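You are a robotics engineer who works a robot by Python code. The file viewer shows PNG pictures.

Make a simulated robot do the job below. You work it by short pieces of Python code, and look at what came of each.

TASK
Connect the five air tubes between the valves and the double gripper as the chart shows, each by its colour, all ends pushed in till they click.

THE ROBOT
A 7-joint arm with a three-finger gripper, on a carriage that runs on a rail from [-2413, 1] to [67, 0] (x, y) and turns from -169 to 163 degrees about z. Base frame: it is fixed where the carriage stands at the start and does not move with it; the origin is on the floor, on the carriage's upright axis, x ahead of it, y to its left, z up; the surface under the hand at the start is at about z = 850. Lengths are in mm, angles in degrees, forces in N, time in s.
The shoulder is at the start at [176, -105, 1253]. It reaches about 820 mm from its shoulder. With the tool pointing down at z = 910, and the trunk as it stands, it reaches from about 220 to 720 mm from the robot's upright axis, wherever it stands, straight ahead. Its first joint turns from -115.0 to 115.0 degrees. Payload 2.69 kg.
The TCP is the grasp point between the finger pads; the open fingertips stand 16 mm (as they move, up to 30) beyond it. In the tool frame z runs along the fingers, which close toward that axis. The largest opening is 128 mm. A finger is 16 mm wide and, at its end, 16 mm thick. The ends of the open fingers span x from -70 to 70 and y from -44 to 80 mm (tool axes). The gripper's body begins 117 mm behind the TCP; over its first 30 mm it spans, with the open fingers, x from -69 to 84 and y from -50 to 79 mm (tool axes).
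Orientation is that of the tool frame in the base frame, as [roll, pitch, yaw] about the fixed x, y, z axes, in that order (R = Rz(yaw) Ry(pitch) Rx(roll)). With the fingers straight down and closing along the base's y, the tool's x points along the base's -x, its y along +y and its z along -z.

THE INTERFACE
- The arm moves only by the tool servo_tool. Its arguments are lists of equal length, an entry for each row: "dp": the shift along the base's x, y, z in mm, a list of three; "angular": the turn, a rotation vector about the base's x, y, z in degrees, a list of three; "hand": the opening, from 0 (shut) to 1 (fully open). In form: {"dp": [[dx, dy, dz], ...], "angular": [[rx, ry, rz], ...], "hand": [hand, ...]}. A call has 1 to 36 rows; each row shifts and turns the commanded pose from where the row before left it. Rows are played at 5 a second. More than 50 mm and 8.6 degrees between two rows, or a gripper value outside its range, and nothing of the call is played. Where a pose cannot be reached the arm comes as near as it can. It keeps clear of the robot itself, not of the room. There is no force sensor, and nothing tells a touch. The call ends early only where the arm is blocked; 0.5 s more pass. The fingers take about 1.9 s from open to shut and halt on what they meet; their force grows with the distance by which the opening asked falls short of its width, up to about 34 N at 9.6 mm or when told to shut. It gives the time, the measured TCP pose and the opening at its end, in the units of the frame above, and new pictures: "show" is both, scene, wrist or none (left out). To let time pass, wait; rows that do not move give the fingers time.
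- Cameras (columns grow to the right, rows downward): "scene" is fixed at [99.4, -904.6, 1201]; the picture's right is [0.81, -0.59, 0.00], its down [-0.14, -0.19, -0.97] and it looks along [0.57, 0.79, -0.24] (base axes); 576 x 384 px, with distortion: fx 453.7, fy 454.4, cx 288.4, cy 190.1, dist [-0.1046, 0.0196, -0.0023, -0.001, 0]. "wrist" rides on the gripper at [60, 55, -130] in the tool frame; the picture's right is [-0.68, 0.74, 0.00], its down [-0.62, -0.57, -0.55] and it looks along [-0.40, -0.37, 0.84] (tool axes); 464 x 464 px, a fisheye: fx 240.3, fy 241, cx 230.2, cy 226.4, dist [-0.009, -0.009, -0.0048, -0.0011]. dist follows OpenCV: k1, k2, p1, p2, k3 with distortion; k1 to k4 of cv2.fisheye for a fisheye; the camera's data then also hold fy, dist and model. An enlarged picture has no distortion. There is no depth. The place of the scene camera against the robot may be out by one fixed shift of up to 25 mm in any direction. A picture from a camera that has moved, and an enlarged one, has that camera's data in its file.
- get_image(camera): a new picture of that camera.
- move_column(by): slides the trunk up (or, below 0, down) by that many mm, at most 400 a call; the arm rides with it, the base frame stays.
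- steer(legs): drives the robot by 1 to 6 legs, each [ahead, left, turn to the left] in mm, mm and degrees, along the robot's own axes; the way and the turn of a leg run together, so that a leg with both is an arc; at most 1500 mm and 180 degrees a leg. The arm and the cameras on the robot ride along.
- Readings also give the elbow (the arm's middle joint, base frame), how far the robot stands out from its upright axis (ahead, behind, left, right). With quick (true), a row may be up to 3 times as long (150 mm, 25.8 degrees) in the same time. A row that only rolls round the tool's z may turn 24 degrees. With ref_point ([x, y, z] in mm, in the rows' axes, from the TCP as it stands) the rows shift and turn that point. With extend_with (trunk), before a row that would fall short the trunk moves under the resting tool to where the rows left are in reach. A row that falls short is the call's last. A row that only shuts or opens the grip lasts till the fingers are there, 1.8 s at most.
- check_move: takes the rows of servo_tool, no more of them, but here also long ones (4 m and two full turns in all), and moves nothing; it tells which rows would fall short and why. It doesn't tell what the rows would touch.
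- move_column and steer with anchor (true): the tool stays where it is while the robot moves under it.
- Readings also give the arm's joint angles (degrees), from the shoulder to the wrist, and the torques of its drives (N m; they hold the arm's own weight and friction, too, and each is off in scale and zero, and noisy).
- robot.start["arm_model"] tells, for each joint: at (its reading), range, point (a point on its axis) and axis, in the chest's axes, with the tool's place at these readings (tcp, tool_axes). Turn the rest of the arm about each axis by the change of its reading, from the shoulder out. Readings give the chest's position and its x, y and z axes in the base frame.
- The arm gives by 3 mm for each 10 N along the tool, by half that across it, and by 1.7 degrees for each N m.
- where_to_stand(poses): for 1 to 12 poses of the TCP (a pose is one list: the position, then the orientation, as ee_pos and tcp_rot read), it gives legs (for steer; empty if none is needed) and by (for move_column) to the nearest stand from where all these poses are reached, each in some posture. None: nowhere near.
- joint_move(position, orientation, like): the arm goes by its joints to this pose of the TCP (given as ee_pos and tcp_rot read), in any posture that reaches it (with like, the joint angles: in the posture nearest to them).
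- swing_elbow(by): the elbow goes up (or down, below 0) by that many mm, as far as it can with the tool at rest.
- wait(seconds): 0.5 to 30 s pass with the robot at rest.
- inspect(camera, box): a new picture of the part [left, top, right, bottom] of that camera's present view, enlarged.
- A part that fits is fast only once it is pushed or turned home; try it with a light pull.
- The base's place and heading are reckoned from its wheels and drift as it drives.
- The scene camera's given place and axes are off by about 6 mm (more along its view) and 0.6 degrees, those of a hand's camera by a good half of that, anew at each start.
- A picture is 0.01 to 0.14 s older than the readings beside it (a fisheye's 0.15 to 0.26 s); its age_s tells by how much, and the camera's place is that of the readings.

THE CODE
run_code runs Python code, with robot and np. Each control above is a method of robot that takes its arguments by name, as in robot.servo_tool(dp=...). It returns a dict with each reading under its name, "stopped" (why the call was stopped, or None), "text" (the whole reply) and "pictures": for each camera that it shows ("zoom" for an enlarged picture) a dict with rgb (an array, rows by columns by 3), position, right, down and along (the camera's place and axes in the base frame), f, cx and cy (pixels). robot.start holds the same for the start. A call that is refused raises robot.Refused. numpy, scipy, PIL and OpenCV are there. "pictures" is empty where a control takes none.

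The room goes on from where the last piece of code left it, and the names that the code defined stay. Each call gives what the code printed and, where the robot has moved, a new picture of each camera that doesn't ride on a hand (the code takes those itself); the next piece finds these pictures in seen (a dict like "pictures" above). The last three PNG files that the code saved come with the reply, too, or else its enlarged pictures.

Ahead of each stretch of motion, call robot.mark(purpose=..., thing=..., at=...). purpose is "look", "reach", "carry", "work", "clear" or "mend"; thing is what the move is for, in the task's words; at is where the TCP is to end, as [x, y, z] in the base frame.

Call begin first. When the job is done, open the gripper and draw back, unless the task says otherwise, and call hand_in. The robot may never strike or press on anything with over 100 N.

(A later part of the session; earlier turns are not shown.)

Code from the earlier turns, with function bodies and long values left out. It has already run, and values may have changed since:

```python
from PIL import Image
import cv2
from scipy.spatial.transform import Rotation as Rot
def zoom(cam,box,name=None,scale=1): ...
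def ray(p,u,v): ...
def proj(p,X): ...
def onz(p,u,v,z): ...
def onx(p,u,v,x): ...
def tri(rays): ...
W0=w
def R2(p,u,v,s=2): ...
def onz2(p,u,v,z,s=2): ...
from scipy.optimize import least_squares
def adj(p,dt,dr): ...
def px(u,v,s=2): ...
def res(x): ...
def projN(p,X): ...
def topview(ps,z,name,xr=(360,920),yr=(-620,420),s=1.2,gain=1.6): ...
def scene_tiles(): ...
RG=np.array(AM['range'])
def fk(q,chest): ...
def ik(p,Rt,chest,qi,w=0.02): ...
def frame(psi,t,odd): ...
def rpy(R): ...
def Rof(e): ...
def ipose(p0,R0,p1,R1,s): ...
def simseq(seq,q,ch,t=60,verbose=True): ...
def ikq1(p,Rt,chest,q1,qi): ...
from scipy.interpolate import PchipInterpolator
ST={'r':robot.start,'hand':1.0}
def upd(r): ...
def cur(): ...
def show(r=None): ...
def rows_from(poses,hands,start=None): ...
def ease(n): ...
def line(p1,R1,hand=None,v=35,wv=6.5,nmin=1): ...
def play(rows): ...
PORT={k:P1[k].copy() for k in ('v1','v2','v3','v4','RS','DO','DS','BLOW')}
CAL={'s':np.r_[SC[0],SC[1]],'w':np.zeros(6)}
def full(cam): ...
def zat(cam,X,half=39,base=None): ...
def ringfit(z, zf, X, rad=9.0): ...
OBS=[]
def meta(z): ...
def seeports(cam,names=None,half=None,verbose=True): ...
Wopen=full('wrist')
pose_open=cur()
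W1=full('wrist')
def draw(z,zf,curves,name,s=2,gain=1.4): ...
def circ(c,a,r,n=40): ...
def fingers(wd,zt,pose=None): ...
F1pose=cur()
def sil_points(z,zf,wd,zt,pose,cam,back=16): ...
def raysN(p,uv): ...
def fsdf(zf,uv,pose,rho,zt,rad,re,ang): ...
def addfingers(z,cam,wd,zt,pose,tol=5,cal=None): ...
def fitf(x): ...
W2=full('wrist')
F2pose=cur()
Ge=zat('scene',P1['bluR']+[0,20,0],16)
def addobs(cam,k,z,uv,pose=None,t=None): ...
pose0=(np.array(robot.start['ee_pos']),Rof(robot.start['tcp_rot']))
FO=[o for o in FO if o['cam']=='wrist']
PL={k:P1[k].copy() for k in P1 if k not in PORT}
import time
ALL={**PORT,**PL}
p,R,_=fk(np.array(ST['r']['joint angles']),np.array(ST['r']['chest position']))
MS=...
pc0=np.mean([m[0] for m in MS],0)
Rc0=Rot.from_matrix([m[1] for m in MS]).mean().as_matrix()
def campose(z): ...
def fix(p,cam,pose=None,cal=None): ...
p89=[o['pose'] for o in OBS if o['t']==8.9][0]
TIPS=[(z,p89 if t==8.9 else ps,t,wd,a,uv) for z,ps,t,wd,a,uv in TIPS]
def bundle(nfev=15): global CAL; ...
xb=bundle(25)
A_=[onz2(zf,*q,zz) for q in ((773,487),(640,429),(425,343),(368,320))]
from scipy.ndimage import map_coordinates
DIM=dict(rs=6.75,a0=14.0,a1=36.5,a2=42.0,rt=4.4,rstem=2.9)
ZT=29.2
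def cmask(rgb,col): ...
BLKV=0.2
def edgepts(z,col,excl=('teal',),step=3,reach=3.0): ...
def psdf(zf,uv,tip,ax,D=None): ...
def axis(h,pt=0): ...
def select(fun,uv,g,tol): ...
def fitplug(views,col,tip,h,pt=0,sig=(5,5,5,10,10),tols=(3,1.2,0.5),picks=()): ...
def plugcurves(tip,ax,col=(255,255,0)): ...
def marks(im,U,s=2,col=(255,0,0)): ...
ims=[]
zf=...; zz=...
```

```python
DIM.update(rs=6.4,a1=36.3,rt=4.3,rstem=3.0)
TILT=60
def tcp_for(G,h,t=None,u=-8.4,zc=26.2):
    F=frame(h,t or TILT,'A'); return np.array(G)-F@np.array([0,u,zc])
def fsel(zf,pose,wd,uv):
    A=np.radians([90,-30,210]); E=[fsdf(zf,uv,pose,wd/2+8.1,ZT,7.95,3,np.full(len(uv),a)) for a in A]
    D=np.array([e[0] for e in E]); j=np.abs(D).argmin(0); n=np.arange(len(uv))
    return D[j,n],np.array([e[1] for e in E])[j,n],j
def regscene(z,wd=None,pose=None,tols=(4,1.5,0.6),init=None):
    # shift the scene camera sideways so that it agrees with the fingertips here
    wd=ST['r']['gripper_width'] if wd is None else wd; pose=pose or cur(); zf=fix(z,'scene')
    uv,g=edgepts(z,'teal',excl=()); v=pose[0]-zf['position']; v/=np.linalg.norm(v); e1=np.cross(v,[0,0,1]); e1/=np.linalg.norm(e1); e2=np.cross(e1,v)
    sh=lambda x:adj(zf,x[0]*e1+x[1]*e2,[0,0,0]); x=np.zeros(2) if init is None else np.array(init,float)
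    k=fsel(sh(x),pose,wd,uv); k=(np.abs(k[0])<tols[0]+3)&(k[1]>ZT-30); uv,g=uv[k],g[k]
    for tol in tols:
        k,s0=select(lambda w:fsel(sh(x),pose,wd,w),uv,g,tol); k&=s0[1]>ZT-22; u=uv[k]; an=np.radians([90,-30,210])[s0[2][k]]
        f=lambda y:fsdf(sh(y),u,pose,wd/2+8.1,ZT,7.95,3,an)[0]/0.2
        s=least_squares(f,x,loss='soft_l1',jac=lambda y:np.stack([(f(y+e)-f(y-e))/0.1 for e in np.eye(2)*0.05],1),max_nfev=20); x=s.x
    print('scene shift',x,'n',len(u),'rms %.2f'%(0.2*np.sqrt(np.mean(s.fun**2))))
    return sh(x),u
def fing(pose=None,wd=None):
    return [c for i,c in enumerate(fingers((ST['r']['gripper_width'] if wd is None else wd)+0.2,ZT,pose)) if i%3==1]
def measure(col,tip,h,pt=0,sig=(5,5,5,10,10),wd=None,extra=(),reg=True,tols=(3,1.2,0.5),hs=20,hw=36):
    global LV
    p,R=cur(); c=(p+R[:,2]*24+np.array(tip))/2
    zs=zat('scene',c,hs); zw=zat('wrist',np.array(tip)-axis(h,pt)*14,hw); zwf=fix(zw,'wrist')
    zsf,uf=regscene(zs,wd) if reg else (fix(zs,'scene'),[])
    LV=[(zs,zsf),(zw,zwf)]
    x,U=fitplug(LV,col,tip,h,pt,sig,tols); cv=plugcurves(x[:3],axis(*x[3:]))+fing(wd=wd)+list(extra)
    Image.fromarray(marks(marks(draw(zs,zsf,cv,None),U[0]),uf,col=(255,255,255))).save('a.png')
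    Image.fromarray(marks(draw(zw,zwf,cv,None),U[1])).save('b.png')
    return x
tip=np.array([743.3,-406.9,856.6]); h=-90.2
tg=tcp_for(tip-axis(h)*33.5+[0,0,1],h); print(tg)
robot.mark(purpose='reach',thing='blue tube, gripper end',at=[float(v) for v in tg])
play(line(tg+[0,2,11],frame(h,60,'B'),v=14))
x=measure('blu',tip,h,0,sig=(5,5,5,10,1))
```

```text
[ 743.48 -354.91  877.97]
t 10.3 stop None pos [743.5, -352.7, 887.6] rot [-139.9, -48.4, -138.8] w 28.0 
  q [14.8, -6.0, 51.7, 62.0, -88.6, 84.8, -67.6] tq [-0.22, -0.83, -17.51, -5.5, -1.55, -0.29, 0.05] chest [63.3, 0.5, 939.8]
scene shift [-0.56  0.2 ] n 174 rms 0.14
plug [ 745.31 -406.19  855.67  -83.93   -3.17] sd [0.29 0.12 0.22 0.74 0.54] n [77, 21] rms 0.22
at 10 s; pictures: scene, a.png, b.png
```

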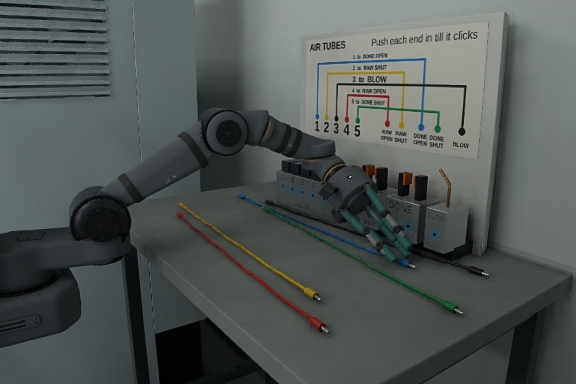

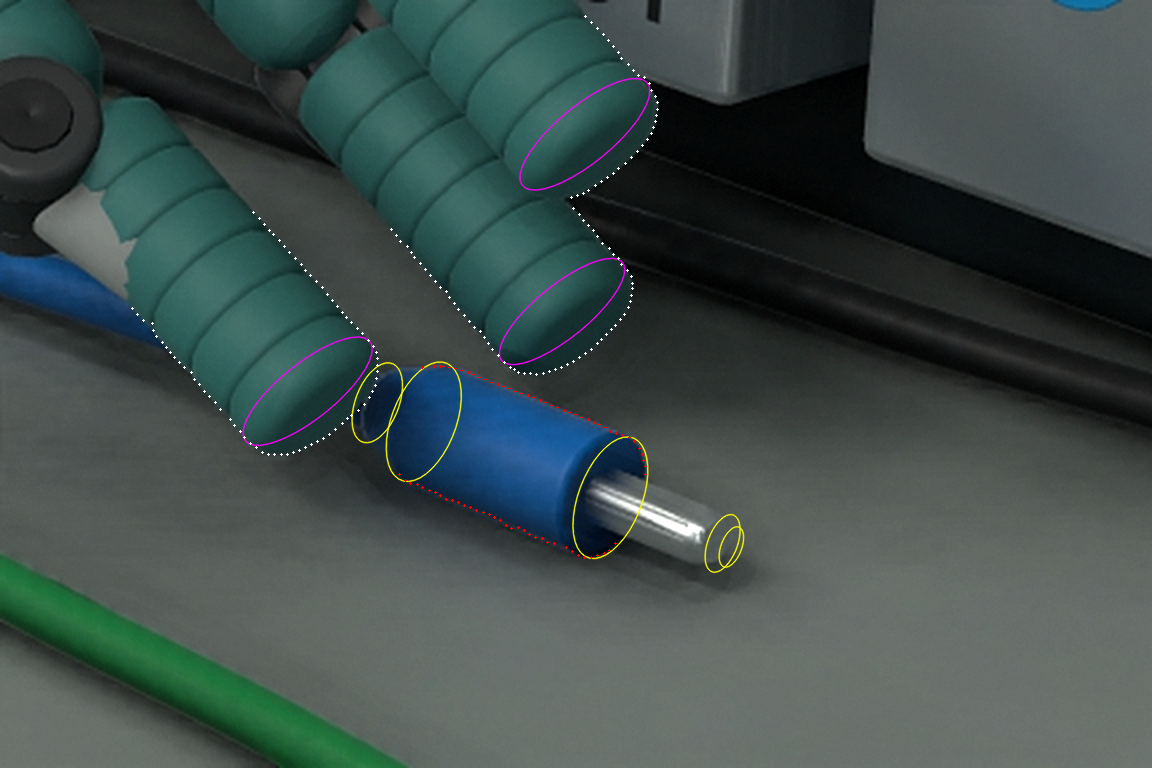

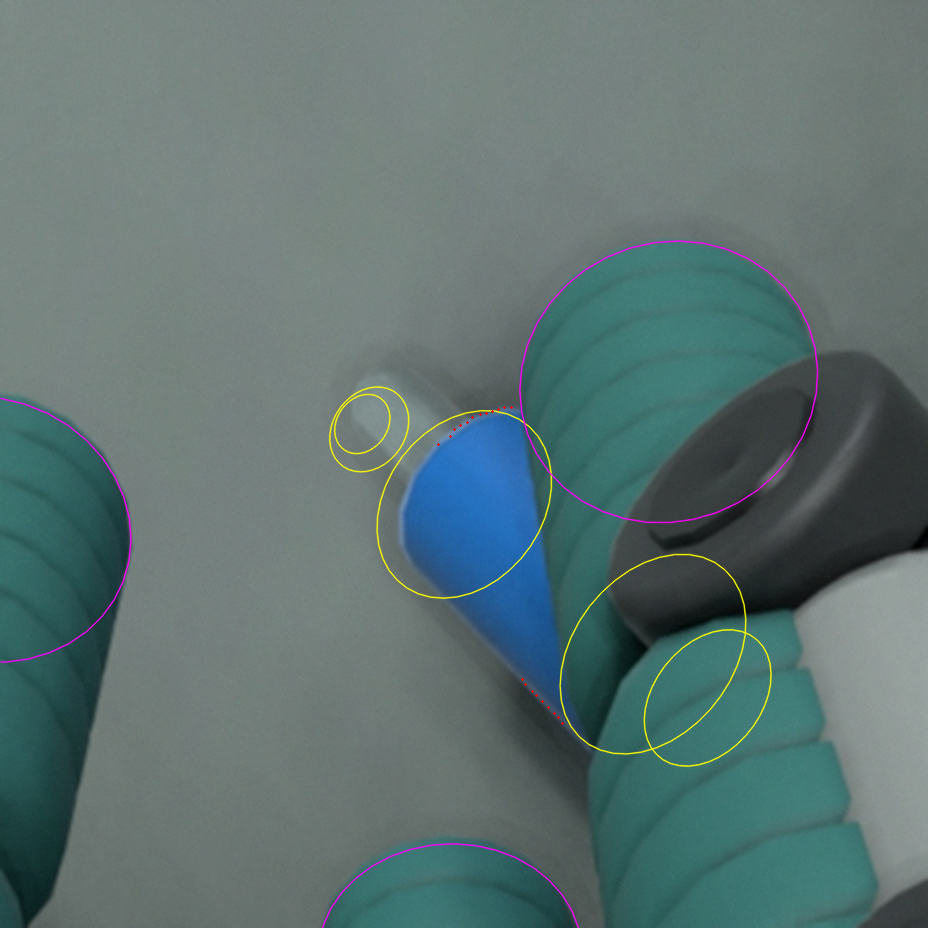

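```python
def rob(r,c=1.0): return np.sign(r)*np.sqrt(2*c*c*(np.sqrt(1+(r/c)**2)-1))
def njac(f,h=0.05): return lambda y:np.stack([(f(y+e)-f(y-e))/(2*h) for e in np.eye(len(y))*h],1)
def fitplug(views,col,tip,h,pt=0,sig=(5,5,5,10,10),tols=(3,1.2,0.5),picks=()):
    x0=np.r_[tip,h,pt]; x=x0.copy(); E=[edgepts(z,col) for z,zf in views]
    for it,tol in enumerate(tols):
        U=[]
        for (z,zf),(uv,g) in zip(views,E):
            if len(uv)==0: U.append(uv); continue
            k,s0=select(lambda w:psdf(zf,w,x[:3],axis(*x[3:])),uv,g,tol); U.append(uv[k&(s0[1]<DIM['a2']-1.5)&(s0[2]>(4.2 if it else 3))])
        sg=np.array(sig,float)
        if it==0 and len(tols)>2: sg[3:]=np.minimum(sg[3:],0.5)
        def f(y):
            r=[rob(psdf(zf,u,y[:3],axis(*y[3:]))[0]/0.2)*0.5 for (z,zf),u in zip(views,U) if len(u)]
            for i,a,uv in picks:
                o,d=ray(views[i][1],*uv); r.append(np.cross(y[:3]-a*axis(*y[3:])-o,d)/0.1)
            return np.concatenate(r+[(y-x0)/sg])
        s=least_squares(f,x,jac=njac(f),max_nfev=25); x=s.x
    sd=np.sqrt(np.diag(np.linalg.inv(s.jac.T@s.jac)))
    print('plug',x,'sd',sd,'n',[len(u) for u in U],'rms %.2f'%(0.4*np.sqrt(np.mean(s.fun**2))))
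    return x,U
def overlay(x,U,extra=(),views=None,allpts=None):
    for n,(z,zf),u in zip('abc',views or LV,U):
        im=draw(z,zf,plugcurves(x[:3],axis(*x[3:]))+fing()+list(extra),None)
        if allpts: marks(im,edgepts(z,allpts)[0],col=(0,255,255))
        Image.fromarray(marks(im,u)).save(n+'.png')
x,U=fitplug(LV,'blu',tip,h,0,sig=(5,5,5,10,0.3)); overlay(x,U,allpts='blu')
hs=cv2.cvtColor(LV[1][0]['rgb'].astype(np.float32)/255,cv2.COLOR_RGB2HSV); print(hs[265,190:215])
```

```text
plug [ 743.27 -406.04  856.57  -90.82    0.  ] sd [0.42 0.18 0.15 0.93 0.28] n [77, 17] rms 0.14
[[165.     0.1    0.33]
 [165.     0.1    0.33]
 [165.     0.1    0.32]
 [171.43   0.09   0.31]
 [170.     0.08   0.31]
 [171.43   0.09   0.31]
 [180.     0.09   0.31]
 [186.67   0.11   0.32]
 [197.14   0.16   0.33]
 [206.09   0.23   0.38]
 [210.86   0.32   0.43]
 [212.5    0.44   0.43]
 [213.     0.57   0.41]
 [211.76   0.67   0.4 ]
 [210.81   0.72   0.4 ]
 [210.79   0.72   0.42]
 [211.54   0.74   0.42]
 [211.5    0.75   0.42]
 [211.11   0.75   0.42]
 [210.73   0.76   0.42]
 [211.08   0.75   0.43]
 [211.06   0.75   0.44]
 [211.03   0.76   0.45]
 [211.03   0.76   0.45]
 [210.68   0.77   0.45]]
at 10 s; pictures: a.png, b.png
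```

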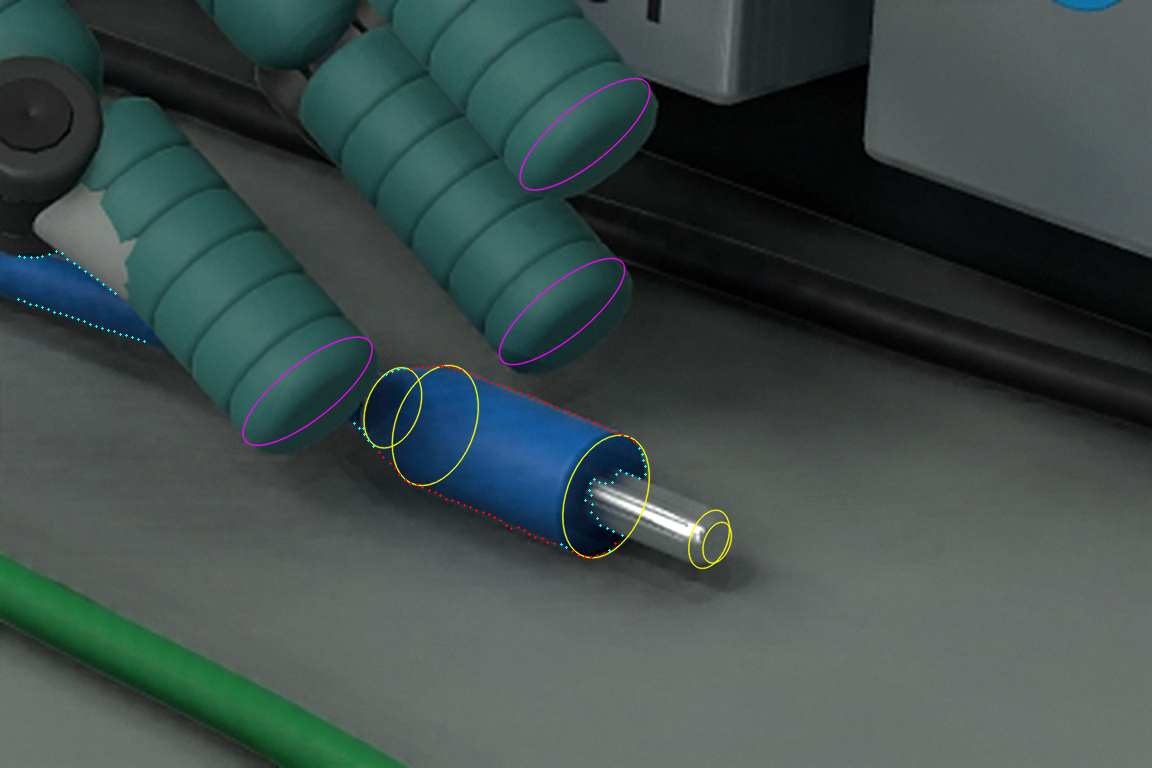

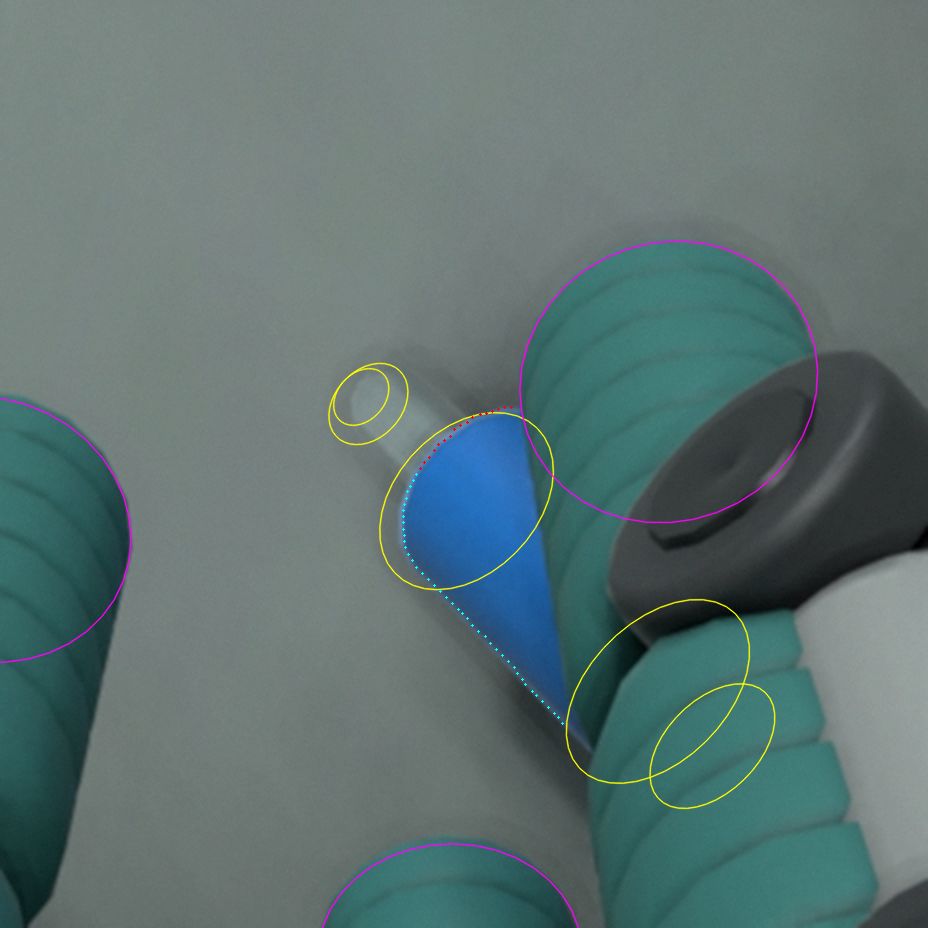

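```python
z,zf=LV[1]; uv,g=edgepts(z,'blu')
k,s0=select(lambda w:psdf(zf,w,tip,axis(h)),uv,g,3)
print(np.c_[uv,g,k,s0[0],s0[1],s0[2]][::3])
```

```text
[[251.71 203.35  -0.17  -0.99   1.     0.08  14.4    6.41]
 [242.75 206.09  -0.27  -0.96   1.    -0.31  14.63   6.09]
 [233.06 210.57  -0.55  -0.84   1.    -0.58  14.71   5.78]
 [224.68 217.57  -0.6   -0.8    1.    -0.83  15.01   5.57]
 [216.58 224.67  -0.78  -0.62   1.    -0.91  14.91   5.29]
 [209.68 233.76  -0.8   -0.6    1.    -1.04  15.22   5.36]
 [204.65 242.56  -0.95  -0.31   1.    -1.17  15.2    5.23]
 [201.84 251.66  -0.96  -0.28   1.    -1.22  15.34   5.18]
 [201.19 261.    -1.    -0.     1.    -1.35  15.42   5.05]
 [201.77 270.05  -0.97   0.23   1.    -1.34  15.34   5.02]
 [205.66 279.94  -0.82   0.57   1.    -1.24  15.32   5.16]
 [213.95 289.05  -0.71   0.71   1.    -1.19  17.23   5.21]
 [222.67 298.33  -0.71   0.71   1.    -1.15  19.6    5.25]
 [230.62 306.16  -0.76   0.64   1.    -1.18  21.42   5.22]
 [238.77 315.23  -0.71   0.71   1.    -1.11  23.53   5.29]
 [247.79 324.21  -0.71   0.71   1.    -1.13  25.7    5.27]
 [256.71 333.22  -0.73   0.69   1.    -1.14  27.86   5.26]
 [262.45 341.98  -0.79   0.61   1.    -0.89  29.6    5.51]
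 [270.7  350.26  -0.71   0.7    1.    -0.9   31.47   5.5 ]
 [278.77 358.36  -0.69   0.73   1.    -0.91  33.32   5.49]]
at 10 s; pictures: none, as the robot has not moved
```

```python
time.sleep(0.5)
x=measure('blu',tip,h,0,sig=(5,5,5,10,0.3))
r=robot.get_image(camera='wrist'); print(r.keys(), r.get('time_s'), r['pictures']['wrist']['age_s'],campose(r['pictures']['wrist'])[0],rpy(campose(r['pictures']['wrist'])[1]))
```

```text
scene shift [-0.56  0.19] n 177 rms 0.14
plug [ 743.29 -405.97  856.56  -90.89    0.04] sd [0.44 0.19 0.15 0.93 0.29] n [78, 19] rms 0.15
dict_keys(['stopped', 'text', 'taken', 'pictures']) None 0.227 [ 743.53 -351.85  887.65] [-139.67  -48.42 -138.98]
at 10 s; pictures: a.png, b.png
```

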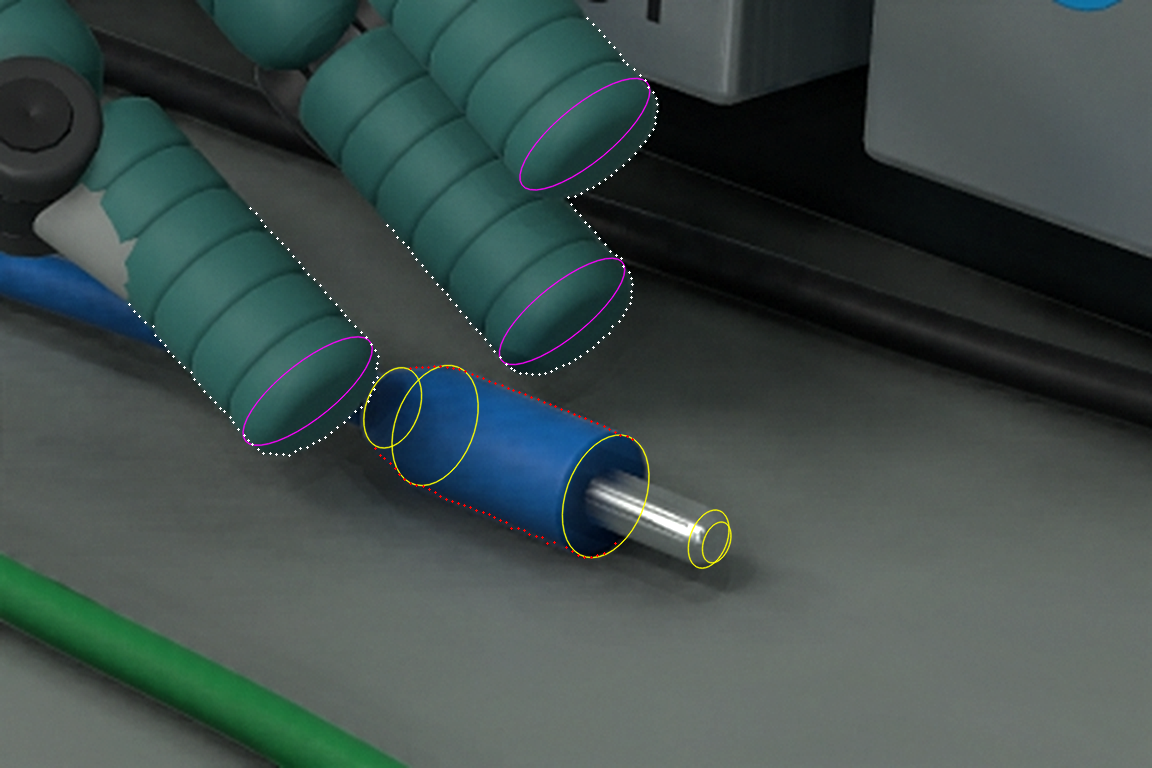

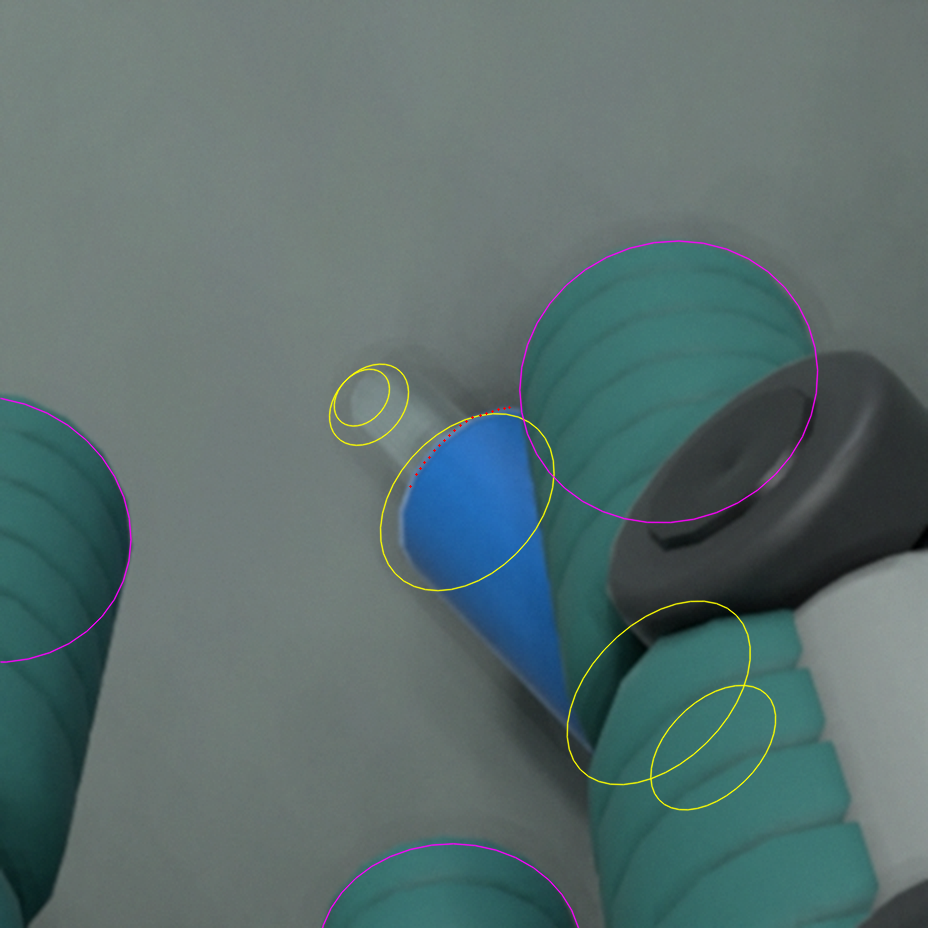

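```python
def steps(ds,hands,angs=None):
    return dict(dp=[[float(v) for v in d] for d in ds],angular=[[float(v) for v in a] for a in (angs if angs is not None else [[0,0,0]]*len(ds))],hand=[float(h) for h in hands])
tip=np.array([743.3,-406.0,856.3]); h=-90.5
tg=tcp_for(tip-axis(h)*33.5+[0,0,1],h); d=tg+[0,0,1.1]-cur()[0]; print(d)
w1=22/128
play(steps([d*0.45,d*0.4,d*0.15,[0,0,0],[0,0,-0.7],[0,0,0]],[0.22,w1,w1,w1,0,0]))
x=measure('blu',tip,h,0,sig=(5,5,5,10,3))
```

```text
[ 0.25 -1.31 -8.83]
t 12.1 stop None pos [743.2, -352.6, 880.1] rot [-139.8, -48.3, -138.8] w 16.8 
  q [15.0, -6.3, 52.1, 63.2, -88.7, 83.9, -65.8] tq [-0.5, -0.76, -17.19, -5.94, -1.62, -0.17, 0.02] chest [63.1, 0.5, 939.8]
scene shift [-0.61 -0.22] n 125 rms 0.30
plug [ 742.58 -406.69  857.21  -92.23    1.51] sd [0.37 0.16 0.3  0.94 0.76] n [55, 72] rms 0.13
at 12 s; pictures: scene, a.png, b.png
```

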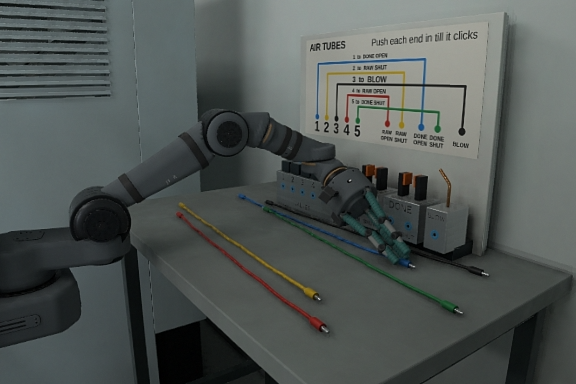

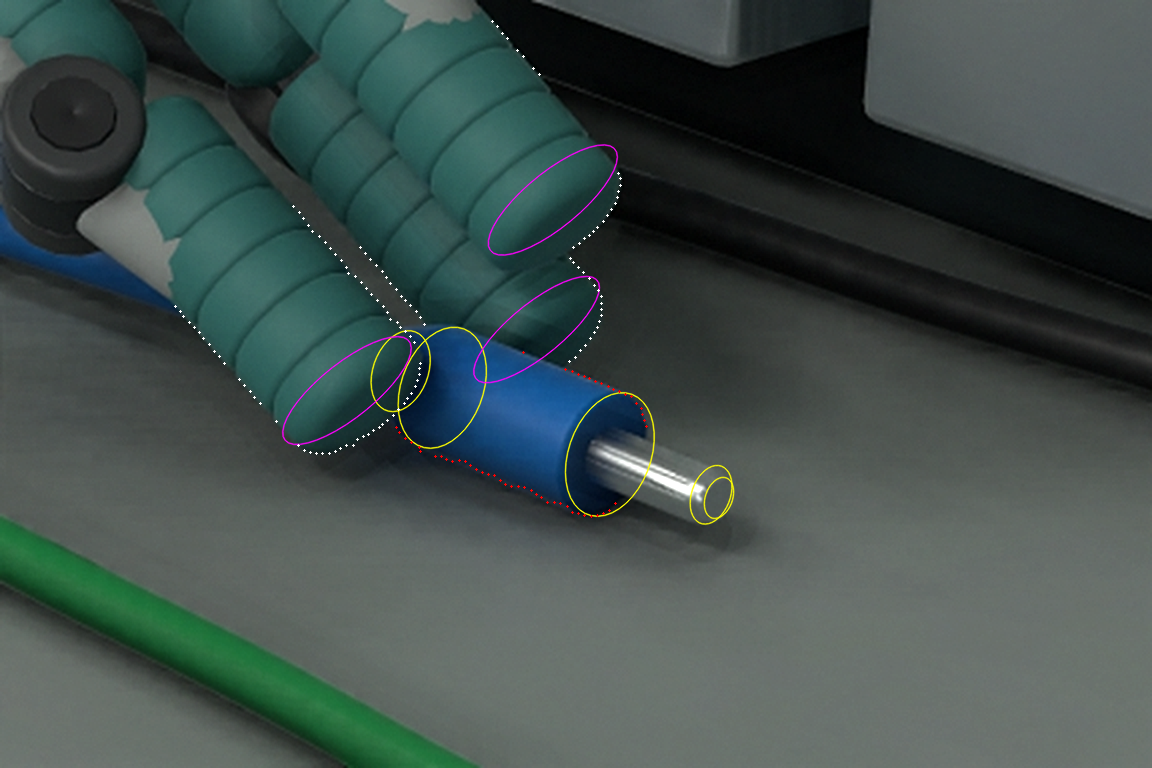

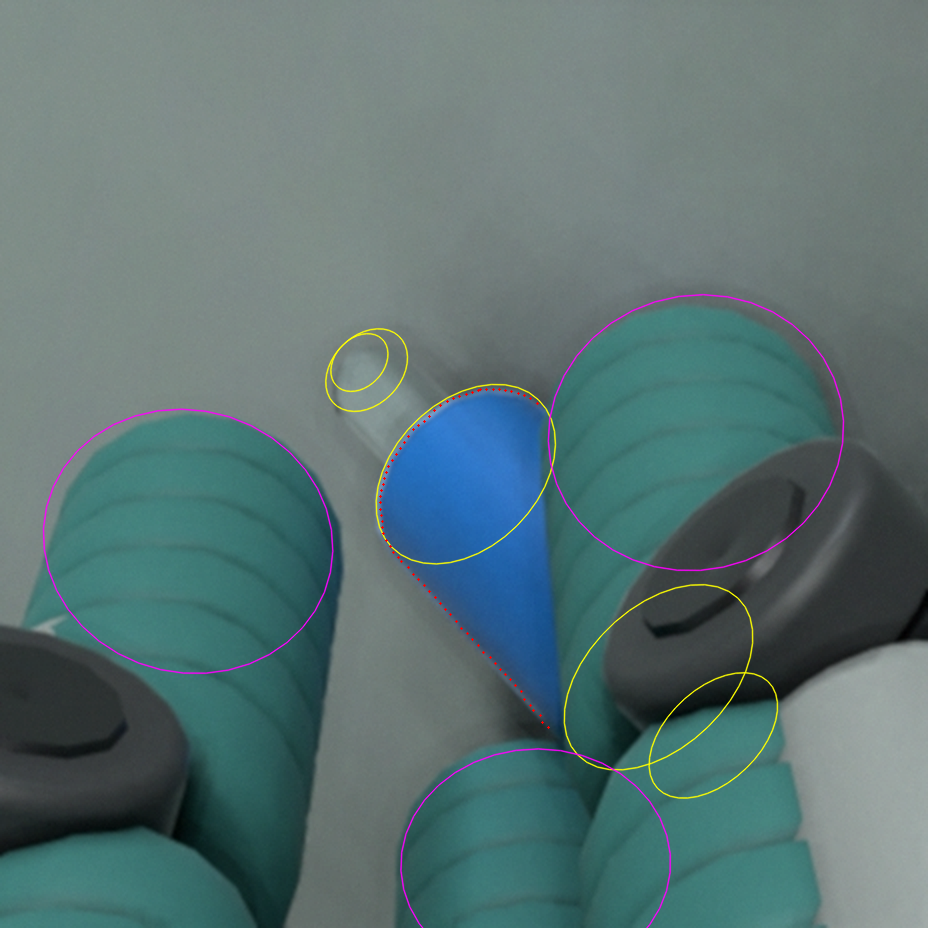

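```python
def totool(x,pose=None):
    p,R=pose or cur(); return R.T@(x[:3]-p),R.T@axis(*x[3:])
def fromtool(g,pose=None):
    p,R=pose or cur(); a=R@g[1]; return np.r_[p+R@g[0],np.degrees(np.arctan2(a[1],a[0])),np.degrees(np.arcsin(a[2]))]
def luz(g,odd):
    M=frame(0,60,'A').T@frame(0,60,odd); t=M@g[0]; a=M@g[1]
    print('in hand (l,u,z): tip',t,'yaw %.1f'%np.degrees(np.arcsin(a[0])),'angle to fingers %.1f'%np.degrees(np.arctan2(a[1],a[2])),'at a=33.5',t-33.5*a)
g=totool(x); luz(g,'B')
robot.mark(purpose='carry',thing='blue tube, gripper end, to DONE OPEN',at=[745,-282,925])
play(steps([[0,0,5],[-2,0,12],[-5,2,13]],[0,0,0]))
y=fromtool(g); x=measure('blu',y[:3],y[3],y[4],sig=(5,5,5,10,10),wd=15.8); g=totool(x); luz(g,'B')
```

```text
in hand (l,u,z): tip [-0.39  7.77 58.22] yaw -2.0 angle to fingers 32.0 at a=33.5 [ 0.79 -9.99 29.84]
t 13.1 stop None pos [735.9, -352.2, 908.6] rot [-139.8, -48.3, -138.7] w 16.8 
  q [14.7, -5.8, 48.3, 63.8, -88.4, 85.4, -69.5] tq [-1.14, -0.37, -16.44, -6.09, -1.71, -0.2, -0.03] chest [63.0, 0.5, 939.8]
scene shift [-0.16 -0.29] n 150 rms 0.18
plug [ 735.86 -406.08  885.4   -90.77   -0.08] sd [0.34 0.13 0.27 0.87 0.7 ] n [55, 71] rms 0.07
in hand (l,u,z): tip [ 0.1   7.39 58.19] yaw -0.7 angle to fingers 30.5 at a=33.5 [ 0.48 -9.59 29.32]
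at 13 s; pictures: scene, a.png, b.png
```

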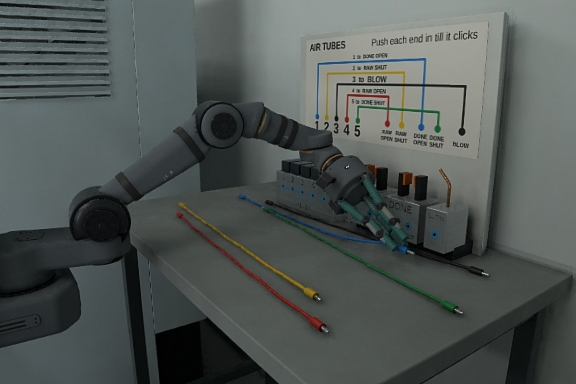

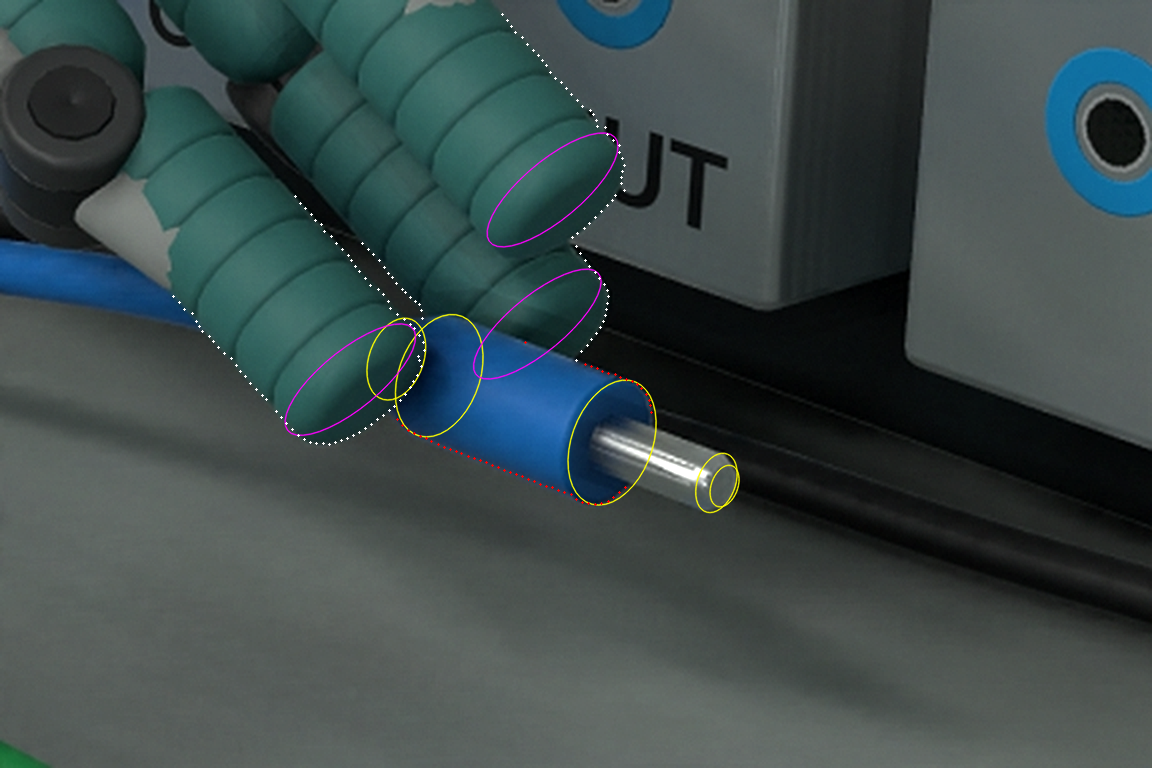

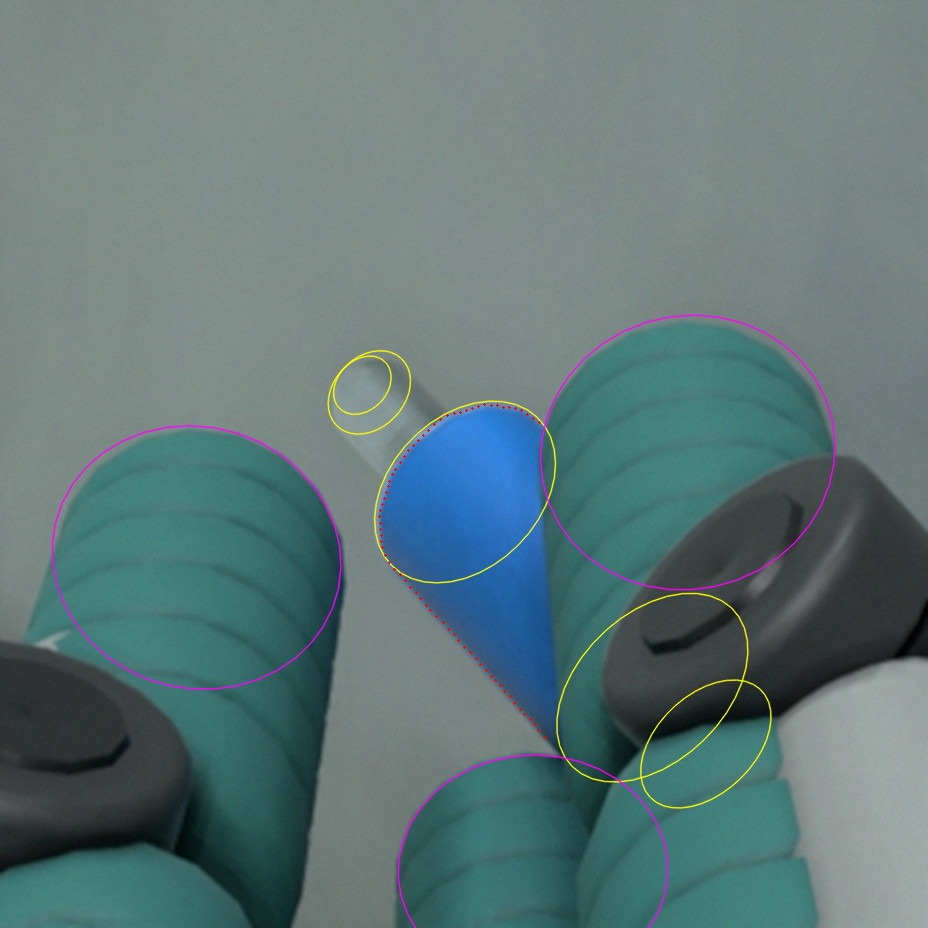

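```python
def hpath(keys,n,ref=np.zeros(3),hands=None):
    # keys: (ref point xyz, heading, tilt, roll from A to B in deg); starts at the present pose
    p,R=cur(); z=R[:,2]; h0=np.degrees(np.arctan2(z[1],z[0])); t0=np.degrees(np.arccos(-z[2]))
    M=frame(h0,t0,'A').T@R; r0=np.degrees(np.arctan2(M[1,0],M[0,0]))
    K=np.array([np.r_[p+R@ref,h0,t0,r0]]+[np.r_[k[0],k[1:]] for k in keys])
    dist=np.r_[0,np.cumsum(np.sqrt((np.diff(K[:,:3],axis=0)**2).sum(1)+(np.diff(K[:,3:],axis=0)**2).sum(1)*16))]
    f=PchipInterpolator(dist/dist[-1],K); poses=[]
    for s in ease(n):
        k=f(s); Rr=frame(k[3],k[4],'A')@Rot.from_euler('z',k[5],degrees=True).as_matrix(); poses.append((k[:3]-Rr@ref,Rr))
    rows=rows_from(poses,hands if hands is not None else [ST['hand']]*n)
    print('rows',n,'max step',np.linalg.norm(rows['dp'],axis=1).max().round(1),np.linalg.norm(rows['angular'],axis=1).max().round(1))
    return rows,poses
def simrows(poses,w=0.02,every=3):
    q=np.array(ST['r']['joint angles']); ch=np.array(ST['r']['chest position'])
    for i,(a,b) in enumerate(poses):
        q,e=ik(a,b,ch,q,w)
        if i%every==every-1 or i==len(poses)-1: print(i,np.round(q),round(e,1))
    return q
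P=PORT['DO']
rows,poses=hpath([([735,-350,912],-55,60,120),([765,-290,910],-12,59.5,120),(P-[12,0,0],0,59.5,120)],18,ref=g[0])
print(robot.check_move(**rows)['text']); simrows(poses)
```

```text
rows 18 max step 9.8 6.5
every row is in reach
2 [ 19. -12.  35.  86. -90.  72. -58.] 0.0
5 [ 25. -20.  21. 109. -98.  56. -47.] 0.0
8 [  36.  -29.   11.  124. -114.   38.  -32.] 0.0
11 [  56.  -46.   11.  124. -140.   22.  -11.] 0.0
14 [ 112.  -99.   37.   80. -145.   -5.   -4.] 0.1
17 [ 111.  -94.   44.   67. -119.  -21.  -28.] 0.0
at 13 s; pictures: scene
```

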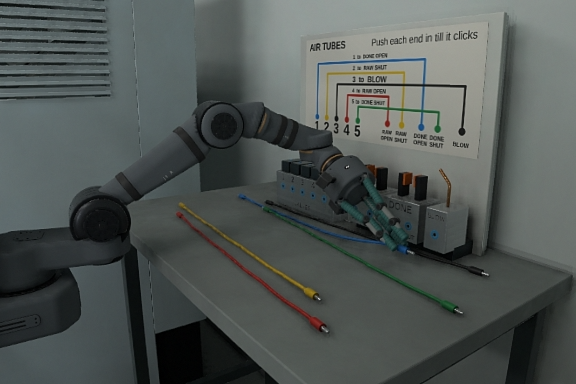

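```python
rows,poses=hpath([([738,-368,925],-66,45,120),([752,-325,935],-36,40,120),([775,-290,917],-6,52,120),(P-[12,0,0],0,59.5,120)],20,ref=g[0])
print(robot.check_move(**rows)['text']); simrows(poses,every=2)
```

```text
rows 20 max step 10.7 6.6
would fall short: row 18, 19, 20 (row 18: joint 7 at its end (1 is at the shoulder); short by 8.0 mm and 4.0 degrees; another posture of the arm reaches the last pose; with extend_with the robot looks for a place from which the rows are in reach)
1 [ 17.  -7.  41.  70. -82.  79. -72.] 0.0
3 [ 20.  -9.  33.  76. -74.  72. -79.] 0.0
5 [ 24. -12.  25.  81. -64.  65. -89.] 0.0
7 [  28.  -15.   19.   86.  -54.   57. -101.] 0.0
9 [  35.  -20.   16.   88.  -41.   50. -119.] 0.0
11 [  43.  -26.   14.   90.  -28.   44. -137.] 0.0
13 [  54.  -37.   14.   95.  -11.   31. -153.] 0.0
15 [  79.  -63.   22.   90.    8.   21. -172.] 0.0
17 [ 112.  -99.   43.   61.    5.   27. -172.] 13.7
19 [ 112. -100.   44.   64.    9.   17. -172.] 27.1
at 13 s; pictures: scene
```

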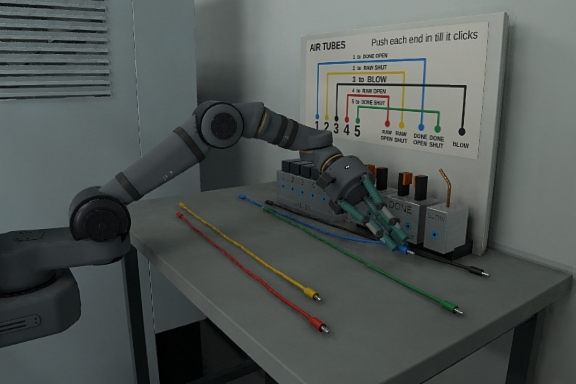

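```python
def ikq(p,Rt,chest,qi,w):
    def f(q):
        a,b,_=fk(q,chest)
        return np.concatenate([a-p,200*Rot.from_matrix(b@Rt.T).as_rotvec(),w*(q-qi)])
    s=least_squares(f,np.clip(qi,RG[:,0]+1,RG[:,1]-1),bounds=(RG[:,0],RG[:,1])); return s.x,np.linalg.norm(s.fun[:6])
def hd(R):
    z=R[:,2]; h0=np.degrees(np.arctan2(z[1],z[0])); t0=np.degrees(np.arccos(-z[2])); M=frame(h0,t0,'A').T@R
    return np.array([h0,t0,np.degrees(np.arctan2(M[1,0],M[0,0]))])
qn=np.array(ST['r']['joint angles']); ch=np.array(ST['r']['chest position'])
Rf=frame(0,59.5,'B')
for q1 in (15,30,45):
    qf,e=ikq(P-[12,0,0]-Rf@g[0],Rf,ch,np.array([q1,10,17,112,-70,-38,-80.]),np.array([.3,0,0,0,.001,.001,.001])); print(qf,e)
    for s in np.linspace(0,1,9):
        a,b,_=fk(qn+(qf-qn)*s,ch); print('   ',np.round(a+b@g[0]),np.round(hd(b)))
```

```text
[ 15.    31.95  20.25 110.92 -77.71 -45.38 -77.32] 1.0341523137202599e-05
    [ 735. -407.  884.] [-90.  59. 120.]
    [ 765. -438.  890.] [-81.  60. 117.]
    [ 792. -455.  890.] [-70.  59. 114.]
    [ 812. -456.  887.] [-60.  58. 113.]
    [ 825. -444.  884.] [-48.  56. 113.]
    [ 831. -418.  882.] [-36.  56. 114.]
    [ 828. -381.  884.] [-24.  56. 116.]
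    [ 816. -335.  891.] [-12.  57. 118.]
    [ 796. -282.  905.] [ -0.  60. 120.]
[ 30.    10.17  17.79 114.97 -72.16 -39.59 -82.18] 9.222723198516915e-07
    [ 735. -407.  884.] [-90.  59. 120.]
    [ 763. -434.  886.] [-81.  59. 116.]
    [ 788. -448.  884.] [-70.  58. 113.]
    [ 808. -447.  880.] [-60.  56. 112.]
    [ 821. -434.  875.] [-48.  54. 112.]
    [ 826. -408.  874.] [-36.  54. 114.]
    [ 824. -373.  878.] [-24.  54. 116.]
    [ 814. -330.  888.] [-11.  56. 118.]
    [ 796. -282.  905.] [ -0.  59. 120.]
[ 45.   -12.26  17.91 114.77 -67.24 -33.31 -85.72] 1.1043019188674776e-05
    [ 735. -407.  884.] [-90.  59. 120.]
    [ 763. -430.  883.] [-81.  58. 116.]
    [ 788. -440.  879.] [-70.  57. 113.]
    [ 808. -438.  873.] [-59.  55. 112.]
    [ 821. -423.  869.] [-48.  53. 112.]
    [ 827. -399.  869.] [-35.  53. 114.]
    [ 825. -365.  874.] [-23.  53. 116.]
    [ 814. -326.  886.] [-11.  56. 119.]
    [ 796. -282.  905.] [  0.  59. 120.]
at 13 s; pictures: none, as the robot has not moved
```

```python
def yawpath(keys,n,ref,qf,hands=None,w5=1.0,w1=0.5):
    # follow ref point and heading exactly; tilt is soft so that joints 1 and 5 run evenly to qf
    _,poses=hpath(keys,n,ref); q=np.array(ST['r']['joint angles']); qs=q.copy(); ch=np.array(ST['r']['chest position'])
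    p,R=cur(); a0,b0,_=fk(q,ch); off=p-a0; out=[]; S=ease(n)
    for s,(a,b) in zip(S,poses):
        hh=hd(b); X=a+b@ref; qd=qs+(qf-qs)*s; wt=0.6+12*(abs(2*s-1))**6
        def f(y):
            c,d,_=fk(y,ch); k=hd(d)
            return np.r_[(c+off+d@ref-X)*5,(k[0]-hh[0])*5,(k[1]-hh[1])*wt,(k[2]-hh[2])*3,w5*(y[4]-qd[4])*np.exp(-(y[5]/40)**2)*2,w1*(y[0]-qd[0])]
        q=least_squares(f,q).x; c,d,_=fk(q,ch); out.append((X-d@ref,d,q.copy()))
    poses2=[(a,b) for a,b,_ in out[:-1]]+[poses[-1]]
    for i in range(0,n,2): print(i,np.round(out[i][2]),np.round(hd(out[i][1])),np.round(out[i][0]+out[i][1]@ref))
    rows=rows_from(poses2,hands if hands is not None else [ST['hand']]*n)
    print('max step',np.linalg.norm(rows['dp'],axis=1).max().round(1),np.linalg.norm(rows['angular'],axis=1).max().round(1))
    return rows,poses2
qf=np.array([30,10,18,115,-72,-40,-82.])
rows,poses=yawpath([([738,-365,912],-60,56,120),([752,-318,918],-33,52,120),([775,-288,910],-7,57,120),(P-[12,0,0],0,59.5,120)],18,g[0],qf)
print(robot.check_move(**rows)['text']); simrows(poses,every=2)
```

```text
rows 18 max step 9.1 6.3
0 [ 15.  -6.  44.  71. -88.  81. -66.] [-87.  59. 120.] [ 736. -402.  889.]
2 [ 17.  -8.  35.  86. -88.  69. -60.] [-79.  58. 120.] [ 736. -392.  898.]
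4 [ 18.  -8.  25.  99. -88.  56. -58.] [-69.  56. 120.] [ 737. -378.  907.]
6 [ 20.  -7.  16. 108. -83.  41. -63.] [-57.  53. 120.] [ 739. -360.  913.]
8 [ 22.  -5.   9. 115. -80.  26. -67.] [-44.  53. 120.] [ 744. -337.  917.]
10 [ 25.  -1.   6. 120. -78.   8. -71.] [-32.  53. 120.] [ 753. -317.  918.]
12 [ 27.   4.   6. 122. -76. -10. -76.] [-20.  54. 120.] [ 761. -301.  915.]
14 [ 28.   9.  10. 121. -74. -27. -79.] [ -9.  56. 120.] [ 772. -290.  911.]
16 [ 29.  10.  15. 117. -72. -37. -82.] [ -2.  59. 120.] [ 787. -284.  907.]
max step 9.1 6.3
every row is in reach
1 [ 17.  -9.  40.  78. -88.  76. -64.] 0.0
3 [ 21. -13.  30.  92. -88.  65. -59.] 0.0
5 [ 25. -17.  21. 102. -84.  52. -61.] 0.0
7 [ 30. -19.  13. 110. -81.  38. -65.] 0.0
9 [ 35. -22.   9. 115. -79.  24. -68.] 0.0
11 [ 42. -25.   7. 118. -83.   8. -66.] 0.0
13 [ 72. -58.  17. 108. -93.   0. -57.] 0.0
15 [ 86. -70.  26.  97. -87. -10. -64.] 0.0
17 [ 90. -71.  32.  91. -83. -18. -67.] 0.0
at 13 s; pictures: scene
```

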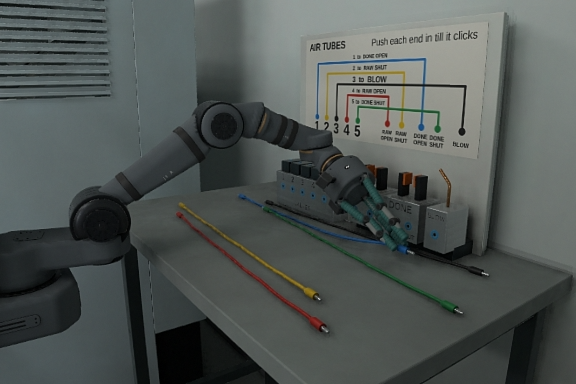

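```python
play(rows)
def portcurves(P): return [(circ(P,[1,0,0],8.8),(255,120,0)),(circ(P,[1,0,0],3.6),(255,120,0))]
y=fromtool(g); x=measure('blu',y[:3],y[3],y[4],sig=(5,5,5,10,10),wd=15.8,extra=portcurves(P),hw=42); g=totool(x); luz(g,'B')
```

```text
t 17.3 stop None pos [740.8, -280.9, 929.4] rot [-139.7, -48.3, -48.8] w 16.8 
  q [98.1, -80.7, 35.5, 83.0, -97.1, -17.4, -52.8] tq [-0.93, -0.58, -15.89, -7.37, 0.37, 0.09, 0.05] chest [63.8, -0.8, 936.7]
scene shift [-0.31  0.41] n 135 rms 0.19
plug [ 795.26 -280.25  905.71    1.11   -1.22] sd [0.32 0.32 0.29 0.67 0.5 ] n [30, 62] rms 0.12
in hand (l,u,z): tip [ 0.79  7.22 58.95] yaw 1.2 angle to fingers 29.3 at a=33.5 [ 0.07 -9.16 29.73]
at 17 s; pictures: scene, a.png, b.png
```

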